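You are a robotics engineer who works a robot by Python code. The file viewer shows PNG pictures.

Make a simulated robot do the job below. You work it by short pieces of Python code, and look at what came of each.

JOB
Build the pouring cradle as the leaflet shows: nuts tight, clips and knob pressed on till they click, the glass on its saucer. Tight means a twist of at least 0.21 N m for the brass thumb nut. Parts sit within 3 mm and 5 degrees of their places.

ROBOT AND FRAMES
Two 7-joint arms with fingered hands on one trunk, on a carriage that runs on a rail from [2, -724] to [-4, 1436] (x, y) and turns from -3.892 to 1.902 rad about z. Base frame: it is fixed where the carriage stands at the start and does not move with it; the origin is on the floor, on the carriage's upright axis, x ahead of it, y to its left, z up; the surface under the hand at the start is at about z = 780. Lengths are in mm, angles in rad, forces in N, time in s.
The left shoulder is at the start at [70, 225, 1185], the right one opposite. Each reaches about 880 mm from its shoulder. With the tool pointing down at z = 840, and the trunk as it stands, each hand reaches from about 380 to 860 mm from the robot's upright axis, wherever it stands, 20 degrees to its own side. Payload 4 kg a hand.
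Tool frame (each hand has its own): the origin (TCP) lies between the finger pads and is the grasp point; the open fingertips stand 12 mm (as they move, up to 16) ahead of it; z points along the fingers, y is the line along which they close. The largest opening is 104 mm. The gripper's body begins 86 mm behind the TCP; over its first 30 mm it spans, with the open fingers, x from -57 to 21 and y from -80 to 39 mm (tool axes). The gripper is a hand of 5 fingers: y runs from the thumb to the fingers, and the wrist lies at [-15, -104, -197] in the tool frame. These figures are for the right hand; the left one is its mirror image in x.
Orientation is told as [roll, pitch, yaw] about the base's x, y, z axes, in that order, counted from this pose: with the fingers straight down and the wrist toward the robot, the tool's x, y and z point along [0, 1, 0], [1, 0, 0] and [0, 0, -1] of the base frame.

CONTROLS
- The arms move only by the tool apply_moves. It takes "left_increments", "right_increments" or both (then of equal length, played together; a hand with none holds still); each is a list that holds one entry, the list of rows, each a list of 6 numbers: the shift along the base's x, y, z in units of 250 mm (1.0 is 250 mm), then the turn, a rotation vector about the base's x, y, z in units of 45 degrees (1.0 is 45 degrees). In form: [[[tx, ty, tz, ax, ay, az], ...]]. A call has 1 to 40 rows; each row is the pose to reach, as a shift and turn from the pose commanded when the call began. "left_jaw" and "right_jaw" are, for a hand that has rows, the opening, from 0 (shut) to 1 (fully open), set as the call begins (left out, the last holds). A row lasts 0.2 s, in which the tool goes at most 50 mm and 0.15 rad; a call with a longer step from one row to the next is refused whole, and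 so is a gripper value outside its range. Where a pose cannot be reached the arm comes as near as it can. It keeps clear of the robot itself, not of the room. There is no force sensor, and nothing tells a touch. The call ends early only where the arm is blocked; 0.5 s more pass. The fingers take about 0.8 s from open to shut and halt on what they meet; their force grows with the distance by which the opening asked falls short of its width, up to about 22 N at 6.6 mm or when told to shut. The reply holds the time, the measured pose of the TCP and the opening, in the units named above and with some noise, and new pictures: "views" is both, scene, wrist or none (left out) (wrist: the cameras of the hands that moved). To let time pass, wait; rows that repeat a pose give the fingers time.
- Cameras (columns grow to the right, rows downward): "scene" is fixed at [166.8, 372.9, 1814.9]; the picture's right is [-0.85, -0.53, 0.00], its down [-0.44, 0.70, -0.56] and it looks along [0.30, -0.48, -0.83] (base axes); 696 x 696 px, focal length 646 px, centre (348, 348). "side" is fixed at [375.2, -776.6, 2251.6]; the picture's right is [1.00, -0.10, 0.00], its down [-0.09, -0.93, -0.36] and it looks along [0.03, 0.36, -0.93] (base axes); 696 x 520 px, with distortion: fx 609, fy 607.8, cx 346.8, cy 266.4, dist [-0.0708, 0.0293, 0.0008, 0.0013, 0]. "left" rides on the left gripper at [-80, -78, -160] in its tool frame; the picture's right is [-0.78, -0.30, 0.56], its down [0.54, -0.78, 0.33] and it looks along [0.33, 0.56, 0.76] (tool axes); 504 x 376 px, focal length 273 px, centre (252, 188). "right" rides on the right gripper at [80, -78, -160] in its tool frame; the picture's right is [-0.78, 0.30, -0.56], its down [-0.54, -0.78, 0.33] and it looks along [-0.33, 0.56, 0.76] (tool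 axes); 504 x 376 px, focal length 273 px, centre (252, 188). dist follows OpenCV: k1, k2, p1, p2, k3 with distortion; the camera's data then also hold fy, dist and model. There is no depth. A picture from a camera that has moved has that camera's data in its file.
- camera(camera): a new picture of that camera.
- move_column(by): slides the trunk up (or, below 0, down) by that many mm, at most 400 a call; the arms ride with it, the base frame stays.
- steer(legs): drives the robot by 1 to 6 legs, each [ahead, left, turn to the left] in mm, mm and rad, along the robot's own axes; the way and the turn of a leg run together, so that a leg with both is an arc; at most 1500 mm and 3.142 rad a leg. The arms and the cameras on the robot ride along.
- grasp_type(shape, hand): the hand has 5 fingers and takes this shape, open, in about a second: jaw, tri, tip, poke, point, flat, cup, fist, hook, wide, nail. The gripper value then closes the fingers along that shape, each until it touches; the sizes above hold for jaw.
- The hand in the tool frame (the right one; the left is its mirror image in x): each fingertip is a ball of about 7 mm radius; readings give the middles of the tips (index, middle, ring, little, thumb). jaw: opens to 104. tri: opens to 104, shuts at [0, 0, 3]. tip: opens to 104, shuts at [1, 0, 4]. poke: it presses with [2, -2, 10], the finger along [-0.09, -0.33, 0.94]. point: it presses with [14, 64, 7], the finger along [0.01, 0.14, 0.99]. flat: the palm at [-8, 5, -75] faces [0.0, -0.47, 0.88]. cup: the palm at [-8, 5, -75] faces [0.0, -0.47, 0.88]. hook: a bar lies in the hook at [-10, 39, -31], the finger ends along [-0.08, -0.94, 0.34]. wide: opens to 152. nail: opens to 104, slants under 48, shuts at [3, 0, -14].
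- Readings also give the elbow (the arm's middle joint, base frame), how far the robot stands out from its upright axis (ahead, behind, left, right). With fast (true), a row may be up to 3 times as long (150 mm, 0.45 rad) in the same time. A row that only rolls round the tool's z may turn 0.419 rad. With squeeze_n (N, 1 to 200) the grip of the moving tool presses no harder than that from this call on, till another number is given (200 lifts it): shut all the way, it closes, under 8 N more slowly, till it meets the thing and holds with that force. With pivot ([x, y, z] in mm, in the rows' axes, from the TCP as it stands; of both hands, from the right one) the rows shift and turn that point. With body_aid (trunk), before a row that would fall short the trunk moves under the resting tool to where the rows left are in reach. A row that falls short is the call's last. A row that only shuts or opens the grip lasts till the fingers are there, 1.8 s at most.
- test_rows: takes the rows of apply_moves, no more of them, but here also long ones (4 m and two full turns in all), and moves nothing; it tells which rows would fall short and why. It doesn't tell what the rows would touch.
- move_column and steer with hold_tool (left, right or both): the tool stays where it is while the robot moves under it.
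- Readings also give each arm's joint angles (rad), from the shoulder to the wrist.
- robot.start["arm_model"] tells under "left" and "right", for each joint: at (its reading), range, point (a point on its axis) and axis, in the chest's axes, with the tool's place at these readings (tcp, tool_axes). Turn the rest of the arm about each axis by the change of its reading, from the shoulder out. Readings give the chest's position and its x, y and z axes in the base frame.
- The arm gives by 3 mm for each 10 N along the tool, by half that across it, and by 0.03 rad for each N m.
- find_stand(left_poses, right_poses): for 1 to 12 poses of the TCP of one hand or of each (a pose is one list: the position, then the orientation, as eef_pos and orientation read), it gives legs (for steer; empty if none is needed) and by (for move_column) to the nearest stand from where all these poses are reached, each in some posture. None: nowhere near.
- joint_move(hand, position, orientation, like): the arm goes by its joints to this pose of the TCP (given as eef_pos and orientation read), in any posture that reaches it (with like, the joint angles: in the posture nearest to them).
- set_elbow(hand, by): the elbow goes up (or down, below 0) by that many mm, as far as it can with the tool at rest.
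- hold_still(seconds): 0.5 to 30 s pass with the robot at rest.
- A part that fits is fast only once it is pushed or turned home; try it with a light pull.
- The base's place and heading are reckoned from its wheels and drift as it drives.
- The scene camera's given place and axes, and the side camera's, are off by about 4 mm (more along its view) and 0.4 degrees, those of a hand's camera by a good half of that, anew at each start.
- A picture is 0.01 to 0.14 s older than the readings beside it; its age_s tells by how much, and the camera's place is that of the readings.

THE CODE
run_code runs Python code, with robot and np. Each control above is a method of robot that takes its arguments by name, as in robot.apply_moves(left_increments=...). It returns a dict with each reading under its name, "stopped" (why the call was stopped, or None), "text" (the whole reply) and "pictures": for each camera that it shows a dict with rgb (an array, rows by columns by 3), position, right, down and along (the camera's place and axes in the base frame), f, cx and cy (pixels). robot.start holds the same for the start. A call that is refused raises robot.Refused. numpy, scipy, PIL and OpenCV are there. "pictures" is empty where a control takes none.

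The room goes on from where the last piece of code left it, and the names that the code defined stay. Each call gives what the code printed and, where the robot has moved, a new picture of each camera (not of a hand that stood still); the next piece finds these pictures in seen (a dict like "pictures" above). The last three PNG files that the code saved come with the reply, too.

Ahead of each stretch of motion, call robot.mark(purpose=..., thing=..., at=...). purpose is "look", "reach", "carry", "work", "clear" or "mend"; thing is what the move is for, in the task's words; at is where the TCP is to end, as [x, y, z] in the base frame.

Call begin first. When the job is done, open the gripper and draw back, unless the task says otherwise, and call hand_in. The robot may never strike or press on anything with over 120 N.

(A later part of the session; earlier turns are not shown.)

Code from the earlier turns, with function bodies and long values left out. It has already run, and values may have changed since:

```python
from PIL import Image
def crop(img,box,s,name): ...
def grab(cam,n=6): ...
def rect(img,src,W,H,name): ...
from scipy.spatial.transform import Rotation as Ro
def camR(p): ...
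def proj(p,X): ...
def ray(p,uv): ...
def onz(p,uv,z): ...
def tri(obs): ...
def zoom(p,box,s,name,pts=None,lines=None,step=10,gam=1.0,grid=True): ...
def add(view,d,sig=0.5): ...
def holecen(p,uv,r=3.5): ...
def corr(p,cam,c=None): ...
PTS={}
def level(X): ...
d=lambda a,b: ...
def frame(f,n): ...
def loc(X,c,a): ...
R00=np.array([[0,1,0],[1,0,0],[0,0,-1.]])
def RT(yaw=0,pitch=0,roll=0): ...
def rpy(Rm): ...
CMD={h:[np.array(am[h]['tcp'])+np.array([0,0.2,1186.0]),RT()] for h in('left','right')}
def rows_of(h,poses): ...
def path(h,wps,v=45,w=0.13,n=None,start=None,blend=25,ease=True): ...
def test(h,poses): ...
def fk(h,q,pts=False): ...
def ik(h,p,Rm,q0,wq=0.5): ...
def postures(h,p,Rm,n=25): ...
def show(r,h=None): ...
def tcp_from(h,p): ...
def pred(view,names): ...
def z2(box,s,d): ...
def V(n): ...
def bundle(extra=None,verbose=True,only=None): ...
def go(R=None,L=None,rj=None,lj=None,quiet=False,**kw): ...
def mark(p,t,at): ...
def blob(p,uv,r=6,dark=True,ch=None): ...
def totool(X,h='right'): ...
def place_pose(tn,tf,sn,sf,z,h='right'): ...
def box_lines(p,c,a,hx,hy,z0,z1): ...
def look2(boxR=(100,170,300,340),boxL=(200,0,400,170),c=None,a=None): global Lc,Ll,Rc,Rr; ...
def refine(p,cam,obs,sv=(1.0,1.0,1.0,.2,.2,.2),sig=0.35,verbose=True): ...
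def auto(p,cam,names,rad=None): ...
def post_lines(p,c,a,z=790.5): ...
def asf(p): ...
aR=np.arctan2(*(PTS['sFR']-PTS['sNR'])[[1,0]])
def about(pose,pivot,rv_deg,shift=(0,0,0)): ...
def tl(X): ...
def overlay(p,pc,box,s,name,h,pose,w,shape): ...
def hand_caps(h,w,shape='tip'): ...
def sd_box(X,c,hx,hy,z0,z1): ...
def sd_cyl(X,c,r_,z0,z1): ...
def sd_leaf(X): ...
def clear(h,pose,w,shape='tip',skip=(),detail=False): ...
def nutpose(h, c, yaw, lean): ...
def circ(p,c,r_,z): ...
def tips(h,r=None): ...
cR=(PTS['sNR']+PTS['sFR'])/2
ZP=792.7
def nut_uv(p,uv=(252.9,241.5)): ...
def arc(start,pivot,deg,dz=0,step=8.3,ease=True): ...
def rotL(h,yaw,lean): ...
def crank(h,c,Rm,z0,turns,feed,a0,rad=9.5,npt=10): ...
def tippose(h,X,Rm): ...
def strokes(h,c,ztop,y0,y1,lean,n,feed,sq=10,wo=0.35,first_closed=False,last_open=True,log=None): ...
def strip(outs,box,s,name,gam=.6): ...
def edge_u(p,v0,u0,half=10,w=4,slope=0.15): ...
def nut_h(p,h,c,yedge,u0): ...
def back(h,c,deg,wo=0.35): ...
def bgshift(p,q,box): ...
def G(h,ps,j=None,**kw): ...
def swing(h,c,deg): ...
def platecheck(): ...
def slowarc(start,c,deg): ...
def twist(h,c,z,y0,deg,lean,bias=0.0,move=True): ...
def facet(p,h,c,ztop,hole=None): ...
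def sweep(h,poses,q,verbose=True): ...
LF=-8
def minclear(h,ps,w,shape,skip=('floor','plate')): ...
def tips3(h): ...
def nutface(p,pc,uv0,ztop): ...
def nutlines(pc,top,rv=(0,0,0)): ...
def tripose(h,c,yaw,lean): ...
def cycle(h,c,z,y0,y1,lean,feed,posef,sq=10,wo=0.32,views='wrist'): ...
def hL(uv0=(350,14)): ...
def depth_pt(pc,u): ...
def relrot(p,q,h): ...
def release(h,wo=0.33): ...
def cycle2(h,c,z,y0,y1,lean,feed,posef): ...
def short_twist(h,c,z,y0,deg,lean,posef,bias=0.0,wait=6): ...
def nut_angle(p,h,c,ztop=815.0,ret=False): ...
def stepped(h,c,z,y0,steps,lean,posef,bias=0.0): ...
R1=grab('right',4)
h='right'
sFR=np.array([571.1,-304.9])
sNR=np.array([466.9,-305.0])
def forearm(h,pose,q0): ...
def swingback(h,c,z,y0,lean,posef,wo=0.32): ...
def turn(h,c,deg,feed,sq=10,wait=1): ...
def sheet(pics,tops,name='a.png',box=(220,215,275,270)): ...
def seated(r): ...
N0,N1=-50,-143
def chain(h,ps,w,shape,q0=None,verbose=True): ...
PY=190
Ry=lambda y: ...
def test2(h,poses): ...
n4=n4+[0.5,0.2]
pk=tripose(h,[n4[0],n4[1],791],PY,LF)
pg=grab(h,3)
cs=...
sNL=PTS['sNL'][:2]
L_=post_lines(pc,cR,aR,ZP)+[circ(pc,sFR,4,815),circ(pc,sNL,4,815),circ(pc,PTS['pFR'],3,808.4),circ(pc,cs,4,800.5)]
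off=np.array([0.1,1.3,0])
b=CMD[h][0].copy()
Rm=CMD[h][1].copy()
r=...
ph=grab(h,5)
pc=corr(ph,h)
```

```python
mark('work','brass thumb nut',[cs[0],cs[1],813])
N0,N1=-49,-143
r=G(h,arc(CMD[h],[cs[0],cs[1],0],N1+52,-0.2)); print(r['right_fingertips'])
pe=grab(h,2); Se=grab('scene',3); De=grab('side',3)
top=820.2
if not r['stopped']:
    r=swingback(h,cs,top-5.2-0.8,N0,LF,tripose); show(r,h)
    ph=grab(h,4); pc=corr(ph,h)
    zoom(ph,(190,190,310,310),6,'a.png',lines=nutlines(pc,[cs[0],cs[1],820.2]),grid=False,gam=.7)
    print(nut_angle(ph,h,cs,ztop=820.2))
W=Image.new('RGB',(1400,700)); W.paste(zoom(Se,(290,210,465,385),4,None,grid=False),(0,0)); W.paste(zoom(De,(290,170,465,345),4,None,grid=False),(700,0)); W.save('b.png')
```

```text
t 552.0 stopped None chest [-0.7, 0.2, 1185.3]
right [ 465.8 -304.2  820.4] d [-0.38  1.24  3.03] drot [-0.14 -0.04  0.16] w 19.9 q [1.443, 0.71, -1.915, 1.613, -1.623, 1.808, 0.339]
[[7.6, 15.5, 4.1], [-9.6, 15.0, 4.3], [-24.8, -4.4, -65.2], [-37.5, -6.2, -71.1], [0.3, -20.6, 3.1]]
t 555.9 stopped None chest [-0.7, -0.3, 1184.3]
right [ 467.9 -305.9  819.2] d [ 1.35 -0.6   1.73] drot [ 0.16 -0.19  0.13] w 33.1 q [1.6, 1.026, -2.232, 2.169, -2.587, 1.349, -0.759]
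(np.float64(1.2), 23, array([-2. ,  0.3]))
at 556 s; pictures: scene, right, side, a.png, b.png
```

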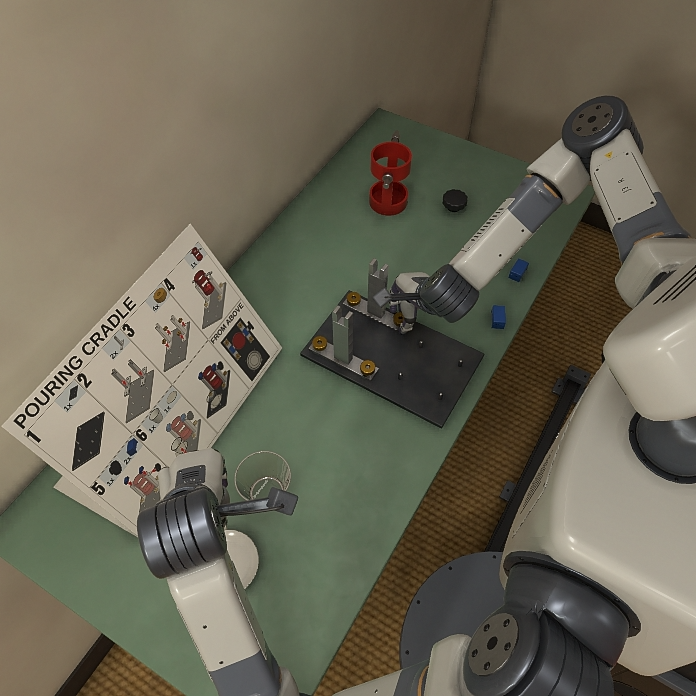

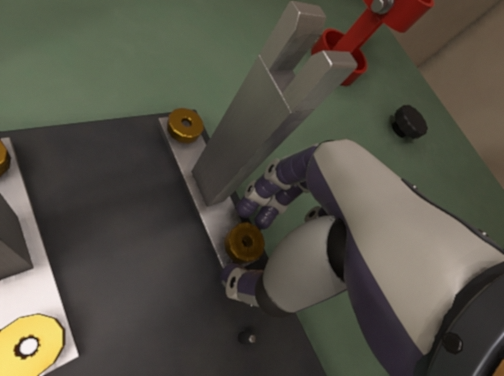

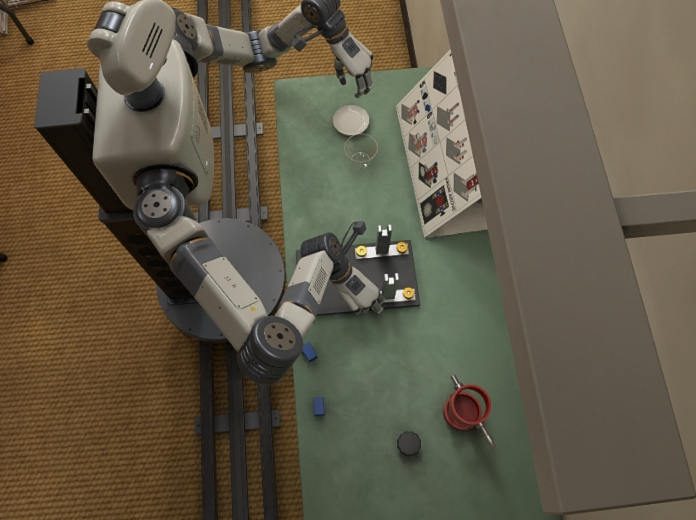

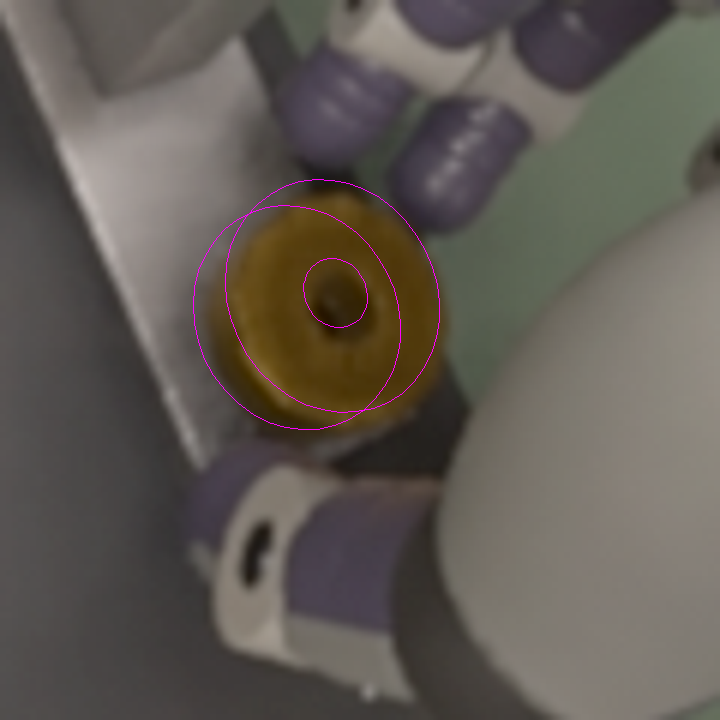

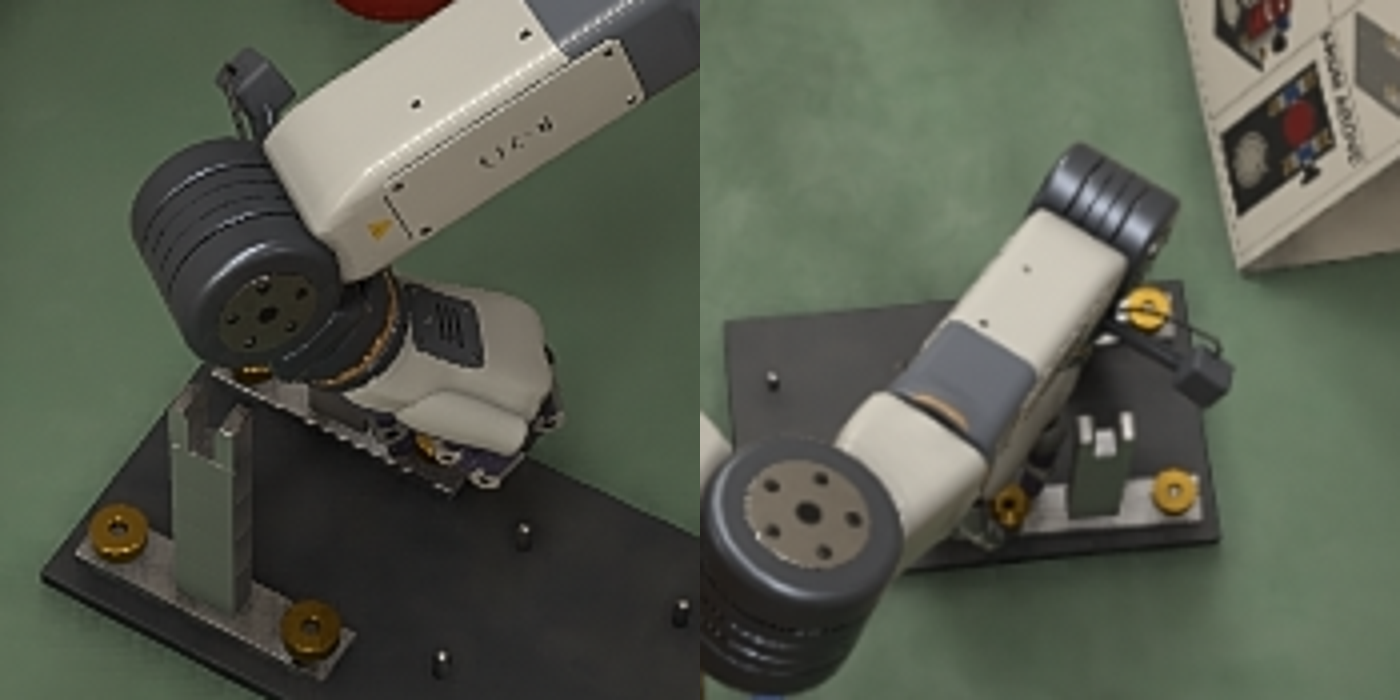

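```python
pics=[ph]; tops=[top]
for i in range(7):
    r=turn(h,cs,N1-N0,0.31)
    if r['stopped'] or not 15<r['right_width']<26: break
    top-=0.315
    r=swingback(h,cs,top-6.2,N0,LF,tripose)
    if r['stopped']: break
    pics.append(grab(h,2)); tops.append(top); print('  top',round(top,1),nut_angle(pics[-1],h,cs,ztop=top))
sheet(pics,tops)
```

```text
t 559.5 w 19.9 d [ 0.1 -0.1  0.4] rz -0.01 tips [[9.6, 15.7, 4.0], [-8.6, 16.0, 4.2], [0.6, -18.8, 3.6]]
  top 819.9 (np.float64(24.9), 20, array([-0.7,  0.7]))
t 567.2 w 19.4 d [0.4 0.3 0.4] rz 0.22 tips [[9.4, 15.8, 4.4], [-8.8, 16.0, 2.6], [-1.1, -19.5, 3.0]]
  top 819.6 (np.float64(23.0), 42, array([-1.7, -0.1]))
t 574.9 w 21.4 d [-0.   0.8  0.1] rz -0.01 tips [[9.1, 18.0, 4.1], [-9.0, 16.6, 4.0], [-0.7, -17.6, 2.4]]
  top 819.3 (np.float64(23.9), 16, array([0.4, 0. ]))
t 582.7 w 19.6 d [-1.2  0.4  1.2] rz 0.10 tips [[9.4, 16.2, 3.9], [-8.8, 15.9, 3.5], [-0.7, -18.5, 3.2]]
  top 818.9 (np.float64(23.6), 35, array([ 0.5, -0. ]))
t 590.4 w 19.7 d [0.5 0.5 0. ] rz -0.01 tips [[9.0, 16.8, 4.1], [-9.0, 16.2, 3.5], [-0.4, -19.8, 3.0]]
  top 818.6 (np.float64(26.6), 23, array([-0.3, -1.3]))
t 598.0 w 20.1 d [-0.2  0.2  1.1] rz -0.01 tips [[8.5, 16.8, 4.6], [-9.2, 16.3, 4.0], [0.7, -19.5, 3.0]]
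  top 818.3 (np.float64(23.2), 46, array([-0.7,  0.2]))
t 605.4 w 20.5 d [-0.9  0.7  0.4] rz 0.10 tips [[9.0, 15.9, 3.8], [-9.3, 15.9, 3.9], [0.7, -17.7, 2.8]]
  top 818.0 (np.float64(24.3), 33, array([-1.7, -0.1]))
at 609 s; pictures: scene, side, a.png
```

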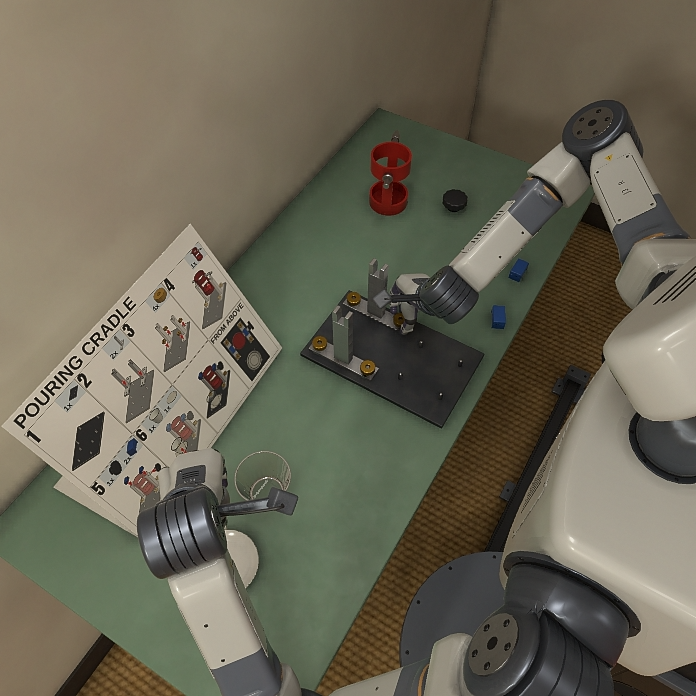

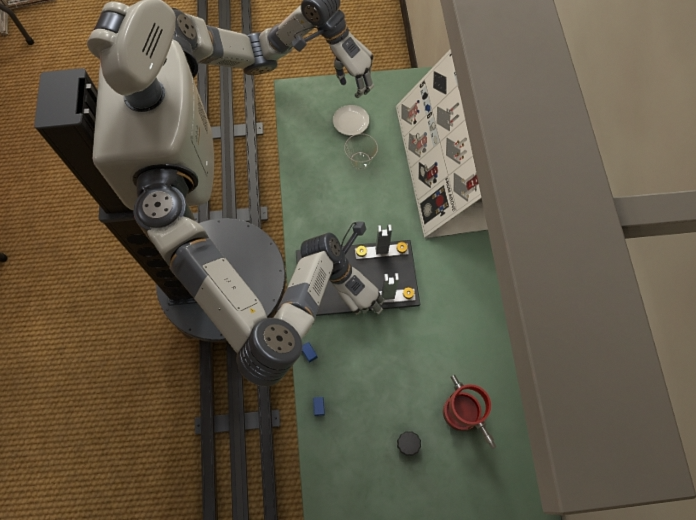

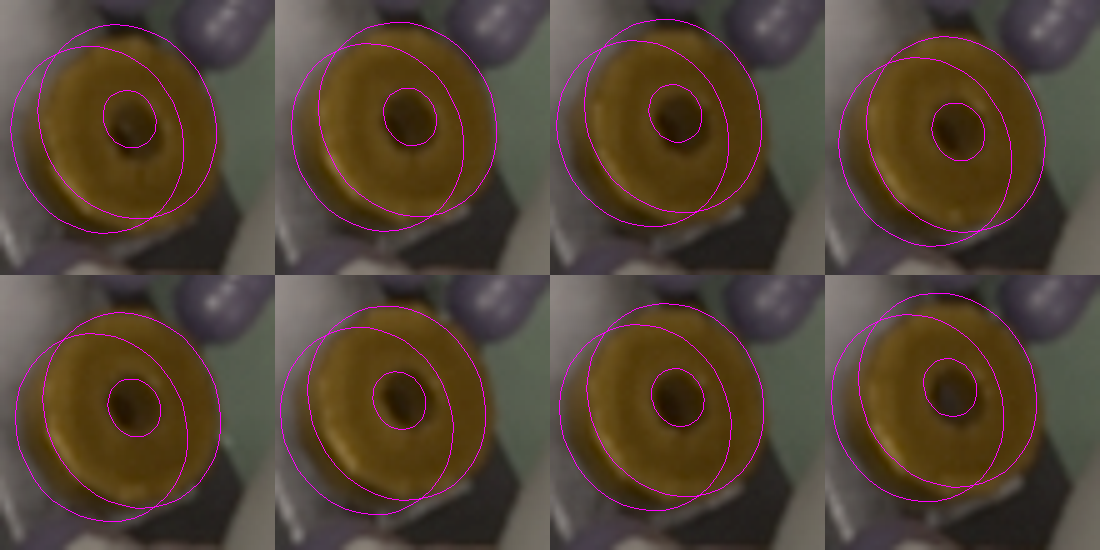

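```python
pics=[pics[-1]]; tops=[top]
for i in range(11):
    r=turn(h,cs,N1-N0,0.31,sq=10 if i<7 else 200)
    if r['stopped'] or seated(r): print('seated? after stroke',9+i); break
    top=max(815.0,top-0.315)
    r=swingback(h,cs,top-5.9,N0,LF,tripose)
    if r['stopped']: break
    pics.append(grab(h,2)); tops.append(top); print('  top',round(top,1),nut_angle(pics[-1],h,cs,ztop=top))
sheet(pics,tops)
```

```text
t 613.4 w 19.2 d [-0.2  0.1  1.2] rz 0.16 tips [[9.5, 16.4, 4.5], [-8.9, 16.4, 4.0], [-0.9, -19.0, 3.0]]
  top 817.7 (np.float64(26.3), 35, array([0.3, 0. ]))
t 621.0 w 20.7 d [-1.2  1.2  0.3] rz -0.01 tips [[9.3, 16.2, 4.1], [-8.9, 16.1, 3.7], [0.8, -19.1, 4.1]]
  top 817.4 (np.float64(25.7), 26, array([-0.9, -0.2]))
t 628.9 w 21.4 d [-0.4  0.1  1.2] rz 0.10 tips [[9.2, 16.1, 2.7], [-8.9, 14.7, 4.2], [0.0, -19.2, 2.9]]
  top 817.0 (np.float64(22.4), 44, array([0.1, 0.7]))
t 636.4 w 20.1 d [-0.5 -0.8  0.4] rz 0.10 tips [[9.1, 16.0, 3.1], [-9.7, 15.3, 3.4], [-0.5, -19.9, 2.6]]
  top 816.7 (np.float64(28.6), 49, array([-0.3, -1.1]))
t 643.9 w 18.1 d [-0.6  0.1  1. ] rz 0.28 tips [[9.0, 15.3, 5.5], [-8.8, 16.4, 4.0], [0.0, -20.5, 3.1]]
  top 816.4 (np.float64(25.5), 49, array([-0. , -0.7]))
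t 651.4 w 20.5 d [0.2 0.8 0.6] rz 0.10 tips [[8.7, 15.8, 4.7], [-8.8, 15.2, 4.2], [-1.2, -19.1, 2.6]]
  top 816.1 (np.float64(26.0), 35, array([-0.8, -1. ]))
t 659.0 w 21.4 d [-1.4  0.5  1.5] rz 0.05 tips [[8.3, 16.9, 4.0], [-8.8, 15.7, 4.1], [-0.2, -18.3, 2.6]]
  top 815.8 (np.float64(24.0), 40, array([-0.6, -0.1]))
t 666.6 w 16.4 d [-0.2  0.8  1.4] rz -0.12 tips [[9.1, 14.7, 4.0], [-8.1, 13.9, 4.2], [0.7, -19.1, 3.1]]
  top 815.5 (np.float64(24.6), 43, array([-0.8,  0.3]))
t 674.4 w 16.1 d [-1.7  2.3  0.9] rz 0.10 tips [[10.0, 16.3, 4.1], [-9.9, 14.2, 3.0], [-6.0, -15.8, 1.2]]
seated? after stroke 17
at 674 s; pictures: scene, right, side, a.png
```

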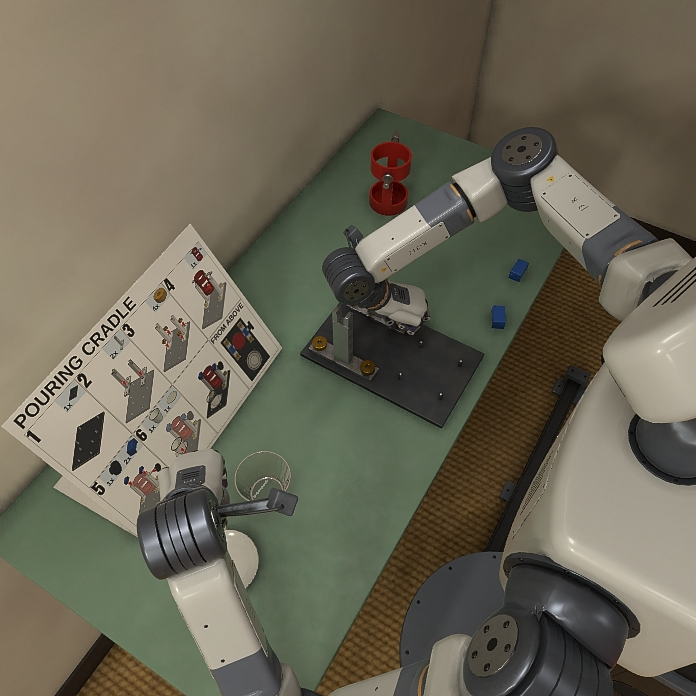

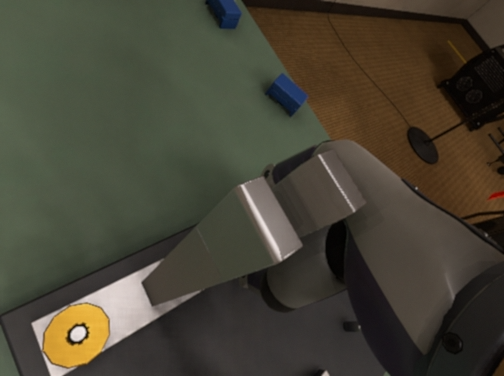

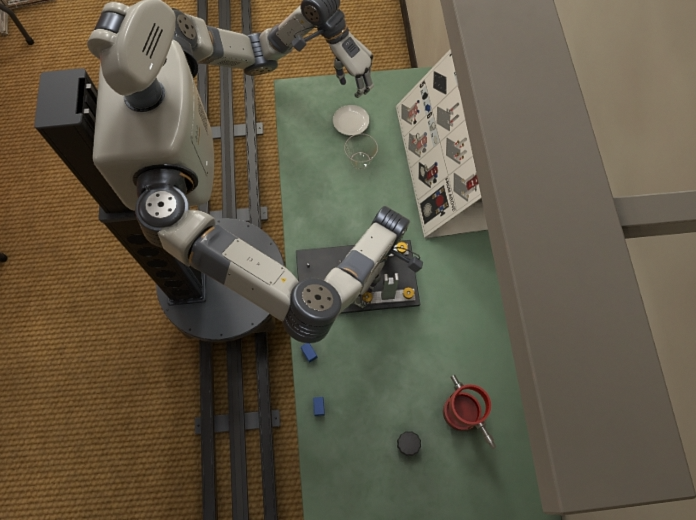

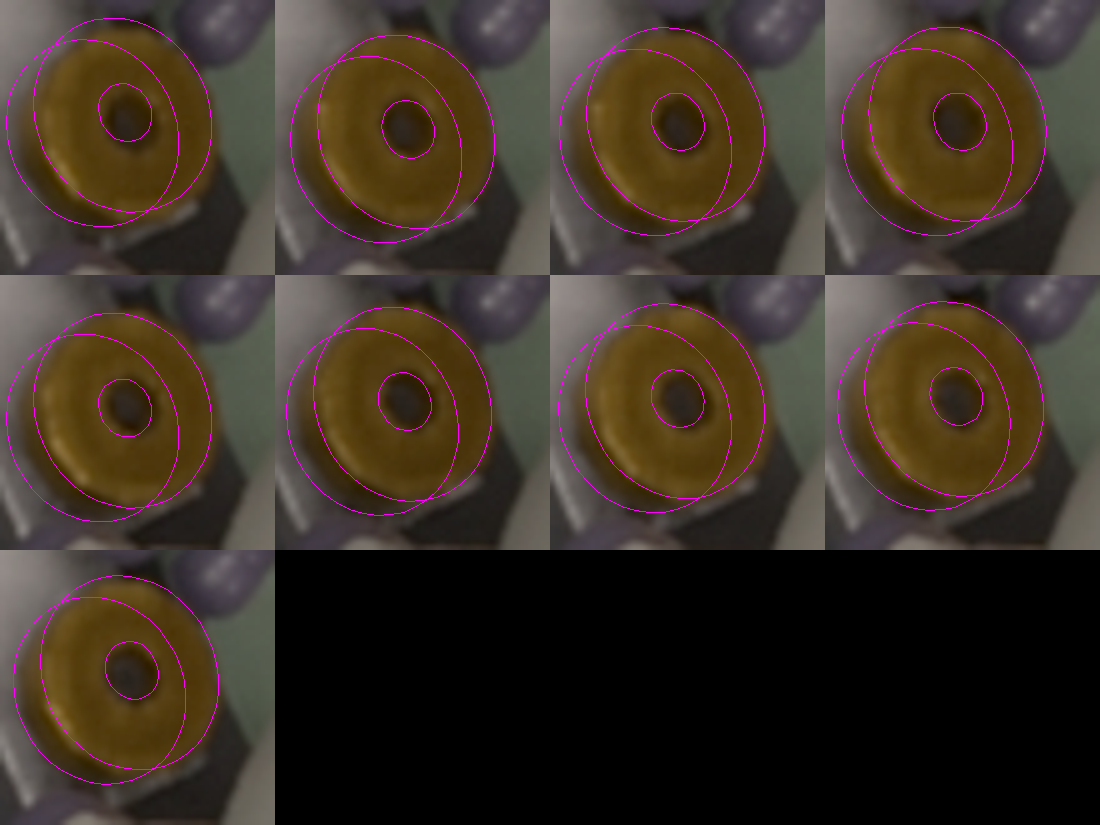

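```python
p_,q_,e_=release(h)
r=G(h,arc(CMD[h],[cs[0],cs[1],0],53,0),quiet=True)
pa=grab(h,6); a_=nut_angle(pa,h,cs); print(a_)
zoom(pa,(210,205,285,280),8,'b.png',lines=nutlines(corr(pa,h),[cs[0],cs[1],815]),grid=False,gam=.6)
y0=-88+((a_[0]+20+88)%30); print('yaw',y0)
pics=stepped(h,cs,809.2,y0,[9,8,8],LF,tripose,bias=0.5)
print(nut_angle(pics[0],h,cs))
sheet(pics,[815]*len(pics),box=(210,205,285,280))
```

```text
spring-back [ 1.42 -1.95 -0.75 -0.09 -0.27 -0.47] -> twist 0.27 Nm | readings [ 0.   -0.29 -0.17] cam [-0.13 -0.31 -0.41]
(np.float64(0.4), 49, array([-1. ,  0.3]))
yaw -69.6
w 18.0 d tool [ 1.4 -0.4 -0. ] rz 0.28 tips [[9.1, 15.3, 4.0], [-8.3, 16.1, 4.3], [-3.0, -19.2, 3.3]] (np.float64(1.0), 43, array([-0.5, -0.5]))
w 16.5 d tool [ 1.6 -1.  -0. ] rz 0.14 tips [[8.6, 14.3, 4.6], [-7.4, 16.6, 3.9], [-4.5, -18.5, 2.1]] (np.float64(0.9), 48, array([-1.2,  0.6]))
w 16.5 d tool [ 1.5 -1.  -0. ] rz 0.81 tips [[9.5, 14.0, 4.3], [-7.4, 16.6, 3.9], [-5.1, -18.3, 2.2]] (np.float64(29.7), 37, array([-2.1, -0.8]))
  spring-back [-1.45  0.08  1.61  0.04 -0.13 -0.57] -> twist 0.33 Nm | readings [ 0.06 -0.   -0.74] cam [-0.03 -0.12 -0.59]
(np.float64(29.3), 40, array([-1.4, -0.7]))
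(np.float64(0.1), 53, array([-1.1,  0. ]))
at 685 s; pictures: scene, right, side, b.png, a.png
```

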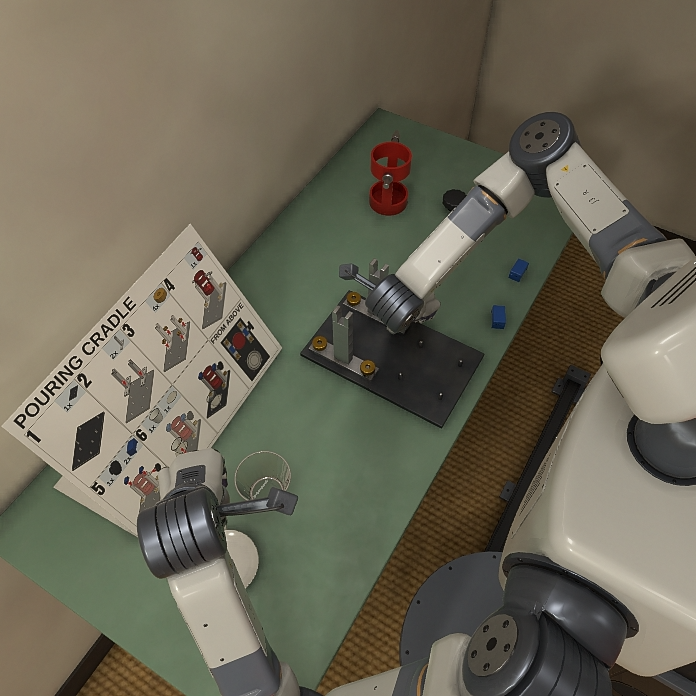

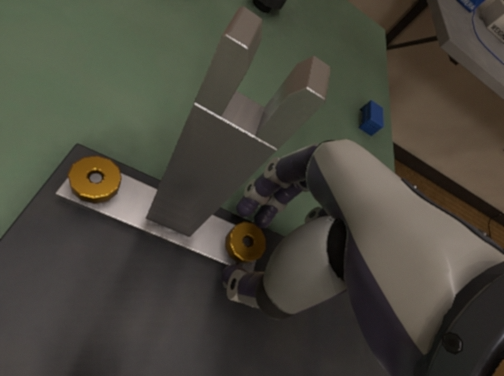

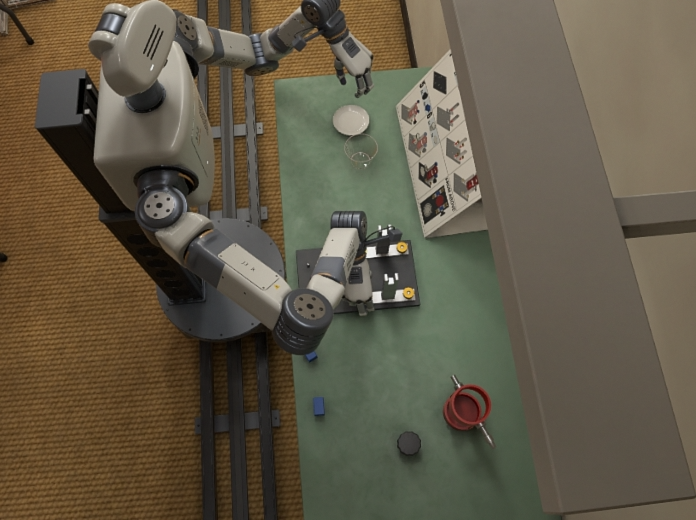

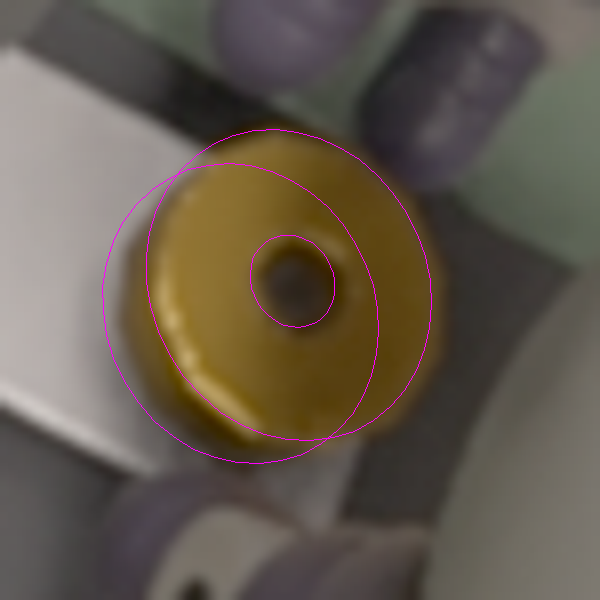

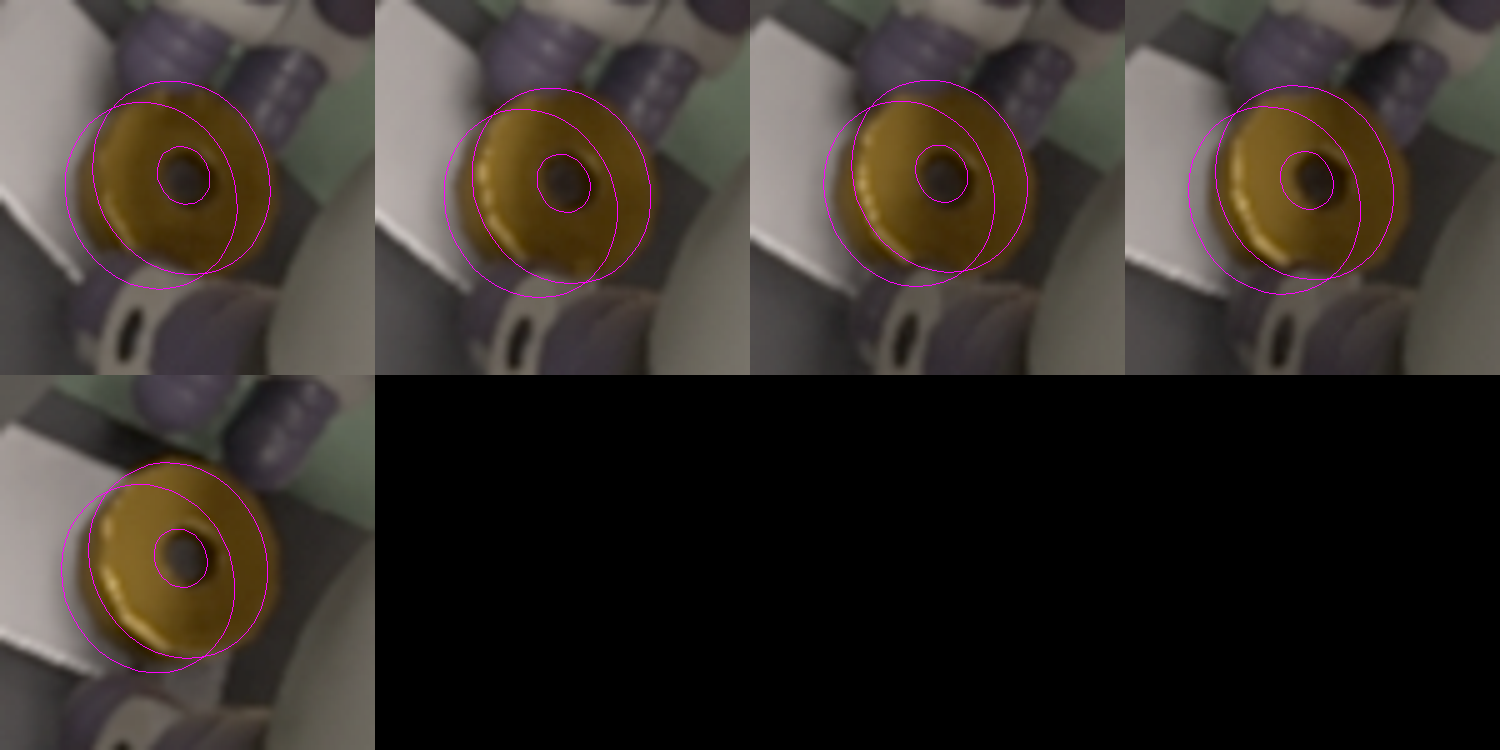

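```python
print([nut_angle(p,h,sNL) for p in (ph,)], nut_angle(R1,h,sNL), nut_angle(pa,h,sFR))
cur=tuple(CMD[h])
for yy in(-60,-70,-80):
    tg=tripose(h,[sNL[0],sNL[1],809.4],yy,LF)
    w3=[(cur[0]+[-3,0,30],cur[1]),(np.array([450,-245,852.]),Ry((yy-95)/2)),(tg[0]+[-3,0,30],tg[1]),tg]
    p3=path(h,w3,v=32); tw=arc(tg,[*sNL,0],-28)
    print(yy,minclear(h,p3+tw,35,'tri'),test2(h,p3+tw)[:200])
chain(h,p3+tw,35,'tri')
```

```text
[(np.float64(0.6), 63, array([-1.7, -0.7]))] (np.float64(0.8), 85, array([-0.1,  0. ])) (np.float64(24.1), 68, array([-0.7,  0.3]))
-60 (np.float64(11.0), 'postL', [9.0, 25.0, 3.0]) every row is in reach
right fingertips at the last pose, as now bent (base frame): [[477.0, -205.0, 811.0], [460.0, -207.0, 808.0], [434.0, -176.0, 865.0], [422.0, -175.0, 871.0], [465.0, -155.0, 810.
-70 (np.float64(15.5), 'postL', [9.0, 25.0, 3.0]) every row is in reach
right fingertips at the last pose, as now bent (base frame): [[472.0, -206.0, 811.0], [456.0, -205.0, 808.0], [435.0, -170.0, 865.0], [423.0, -167.0, 871.0], [469.0, -155.0, 810.
-80 (np.float64(20.2), 'postL', [9.0, 25.0, 3.0]) every row is in reach
right fingertips at the last pose, as now bent (base frame): [[468.0, -207.0, 811.0], [452.0, -203.0, 808.0], [438.0, -164.0, 865.0], [427.0, -160.0, 871.0], [474.0, -156.0, 810.
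[ 466. -305.  820.] -95 27.1 postR | e 0.0 [ 320. -456. 1167.] 100.2 [ 1.53  0.8  -2.08  1.96 -2.09  1.69 -0.16]
[ 463. -297.  837.] -94 26.7 postR | e 0.0 [ 320. -456. 1175.] 115.7 [ 1.56  0.8  -2.07  2.   -2.06  1.72 -0.16]
[ 457. -273.  848.] -91 30.3 postR | e 0.0 [ 330. -445. 1177.] 130.9 [ 1.57  0.76 -2.05  2.04 -2.05  1.76 -0.14]
[ 453. -243.  850.] -87 35.3 postR | e 0.0 [ 344. -426. 1176.] 143.0 [ 1.57  0.69 -2.04  2.06 -2.04  1.78 -0.12]
[ 457. -213.  847.] -84 40.8 postL | e 0.0 [ 360. -403. 1171.] 151.3 [ 1.55  0.6  -2.03  2.04 -2.04  1.78 -0.12]
[ 463. -188.  837.] -81 28.0 postL | e 0.0 [ 372. -382. 1164.] 152.2 [ 1.53  0.53 -2.03  2.   -2.06  1.77 -0.13]
[ 466. -181.  820.] -80 20.8 postL | e 0.0 [ 375. -372. 1154.] 143.3 [ 1.5   0.5  -2.04  1.96 -2.08  1.75 -0.13]
[ 466. -181.  813.] -80 20.2 postL | e 0.0 [ 376. -370. 1150.] 138.6 [ 1.48  0.49 -2.05  1.94 -2.1   1.74 -0.13]
[ 466. -181.  813.] -84 21.8 postL | e 0.0 [ 377. -368. 1147.] 135.8 [ 1.47  0.49 -2.03  1.92 -2.06  1.75 -0.1 ]
[ 466. -181.  813.] -90 25.0 postL | e 0.0 [ 378. -363. 1142.] 130.3 [ 1.45  0.47 -2.    1.87 -2.    1.79 -0.02]
[ 466. -181.  813.] -97 27.0 postL | e 0.0 [ 379. -359. 1136.] 124.5 [ 1.44  0.46 -1.97  1.82 -1.93  1.81  0.05]
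[ 466. -181.  813.] -104 25.7 postL | e 0.0 [ 380. -355. 1131.] 118.7 [ 1.42  0.45 -1.94  1.77 -1.87  1.84  0.12]
[ 466. -181.  813.] -108 24.6 postL | e 0.0 [ 380. -354. 1129.] 115.9 [ 1.41  0.44 -1.92  1.74 -1.84  1.85  0.16]
at 685 s; pictures: scene, side
```

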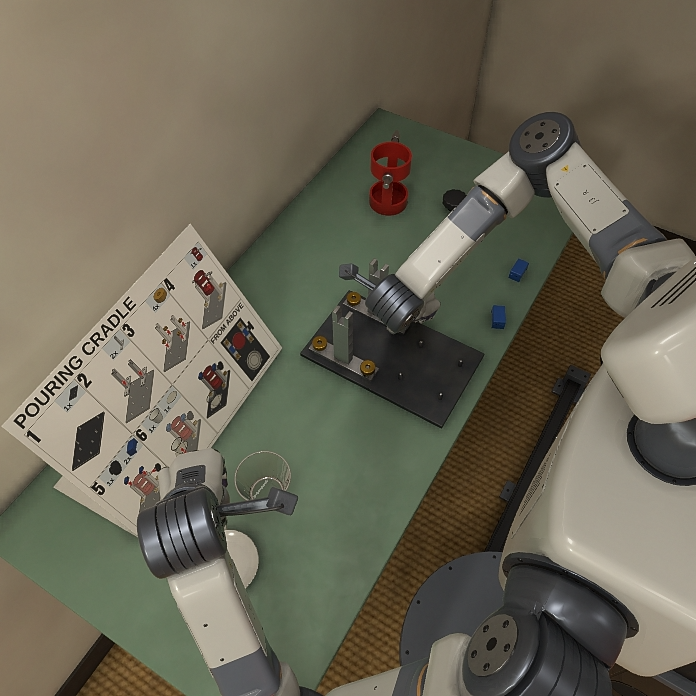

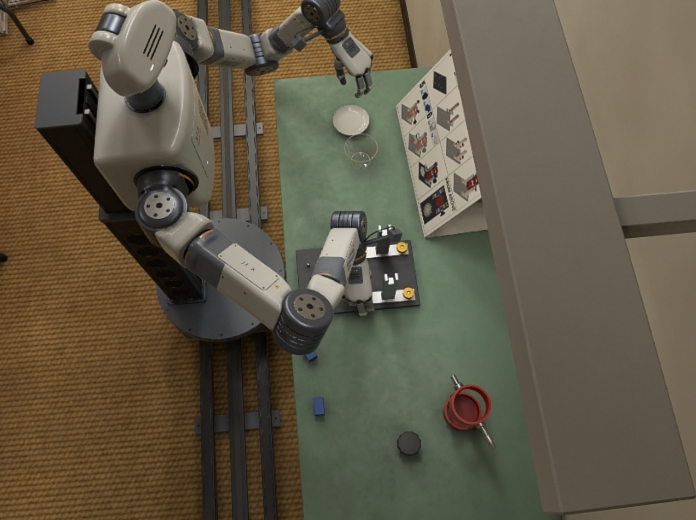

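```python
cs=sNL.copy(); y0=-69.5
tg=tripose(h,[cs[0],cs[1],809.3],y0,LF); tg=(tg[0]+0.5*RT(y0)[:,0],tg[1])
mark('reach','brass thumb nut',tg[0])
w3=[(cur[0]+[-3,0,32],cur[1]),(np.array([452,-245,856.]),Ry(-83)),(tg[0]+[-2,0,32],tg[1]),tg]
r=G(h,path(h,w3,v=30,blend=16),0.37)
pa=grab(h,4); a_=nut_angle(pa,h,cs); print(a_)
if not r['stopped'] and np.linalg.norm(a_[2])<2.5:
    mark('work','brass thumb nut',tg[0])
    r=G(h,[tuple(CMD[h])]*4,0.0,squeeze_n=200,quiet=True); pics=[grab(h,3)]
    for st in [9,8,8]:
        r=G(h,[about(CMD[h],[cs[0],cs[1],0],[0,0,-st*k]) for k in(.6,1)],quiet=True); pics.append(grab(h,3))
        d=CMD[h][1].T@(np.array(r[h+'_eef_pos'])-CMD[h][0]); Rm=Ro.from_euler('xyz',r[h+'_orientation']).as_matrix()@R00
        print('w',r[h+'_width'],'d tool',d.round(1),'rz %.2f'%np.degrees(Ro.from_matrix(Rm@CMD[h][1].T).as_rotvec())[2],'tips',[r[h+'_fingertips'][i] for i in(0,1,4)],nut_angle(pics[-1],h,cs))
    p,q,e=release(h); print(nut_angle(q,h,cs)); pics.append(q)
    sheet([pa]+pics,[815]*6,box=(210,205,285,280))
```

```text
t 687.1 stopped None chest [-0.4, 0.1, 1181.3]
right [ 467.9 -181.   813.5] d [1.04 0.05 0.93] drot [ 0.22  0.06 -0.17] w 38.2 q [1.515, 0.532, -2.084, 2.012, -2.194, 1.686, -0.257]
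(np.float64(0.5), 48, array([-0.4,  0.1]))
w 19.1 d tool [ 1.3  0.3 -0.4] rz 0.06 tips [[9.2, 13.7, 2.9], [-7.9, 16.8, 4.3], [-1.9, -18.7, 2.0]] (np.float64(1.8), 45, array([-1.2, -0.1]))
w 18.0 d tool [ 1.6 -0.3 -0.5] rz 0.56 tips [[9.4, 13.2, 3.9], [-8.1, 17.2, 3.9], [-4.1, -18.1, 2.0]] (np.float64(2.5), 44, array([-1.1, -1.5]))
w 17.4 d tool [ 1.6 -0.3 -0.6] rz 0.42 tips [[9.4, 13.2, 3.9], [-8.1, 17.2, 3.9], [-5.2, -17.2, 1.7]] (np.float64(0.2), 52, array([-0.7,  1.1]))
  spring-back [-1.6  -0.65 -0.47 -0.03 -0.05 -0.52] -> twist 0.30 Nm | readings [-0.   -0.06 -0.46] cam [ 0.01 -0.06 -0.57]
(np.float64(0.8), 44, array([-0.8,  0.5]))
at 693 s; pictures: scene, right, side, a.png
```

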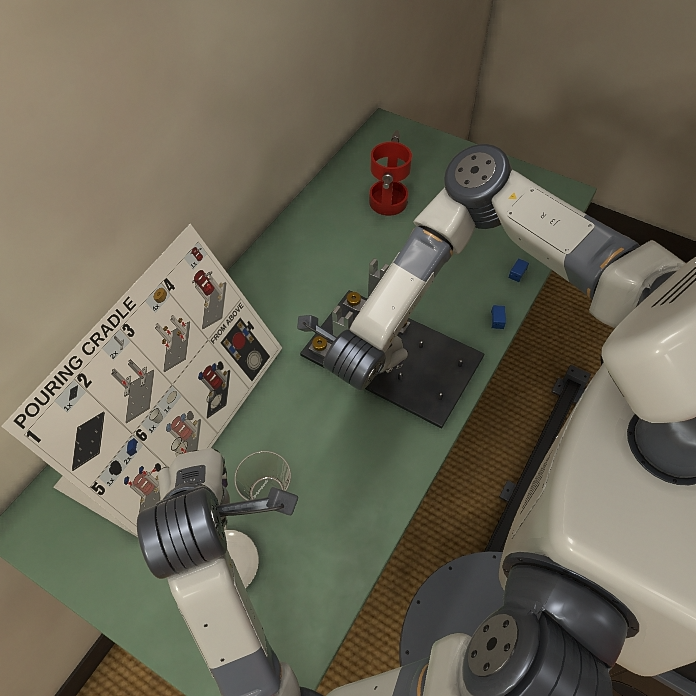

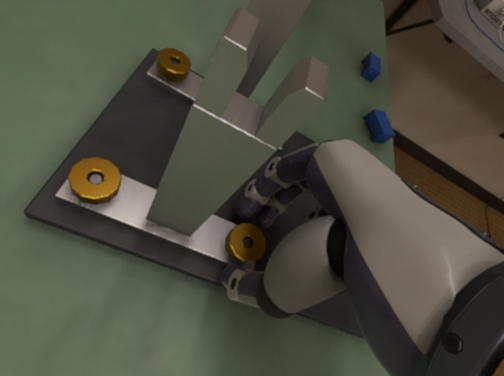

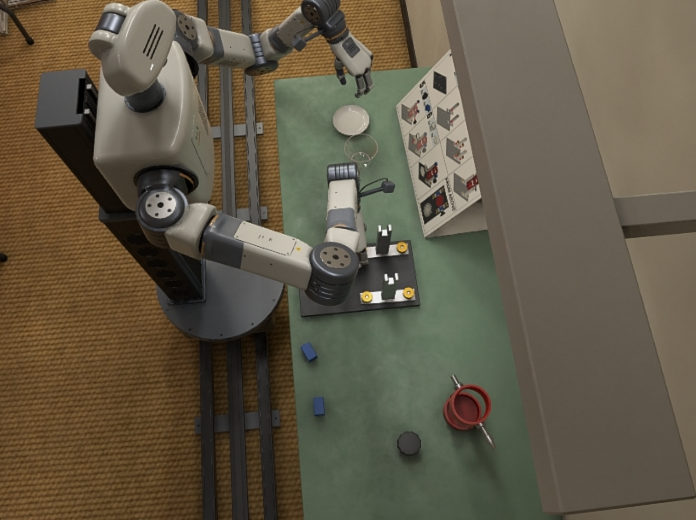

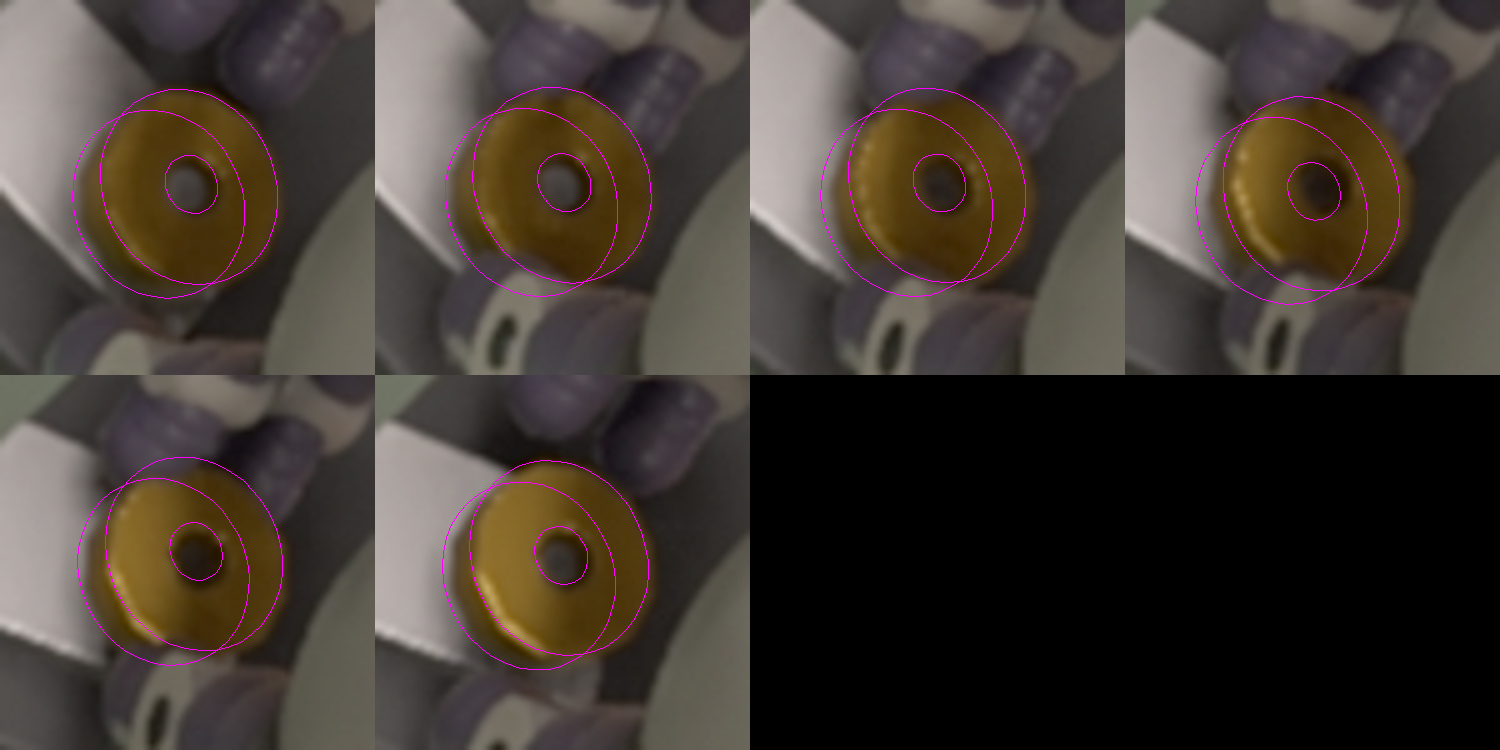

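```python
S2=grab('scene',12); D2=grab('side',12); Sc=corr(S2,'scene'); Dc=corr(D2,'side')
zoom(S2,(355,125,485,225),9,'a.png',gam=.8)
zoom(D2,(385,365,505,465),10,'b.png',gam=.8)
zoom(ph,(280,0,450,150),6,'c.png',gam=.7)
```

```text
at 693 s; pictures: a.png, b.png, c.png
```

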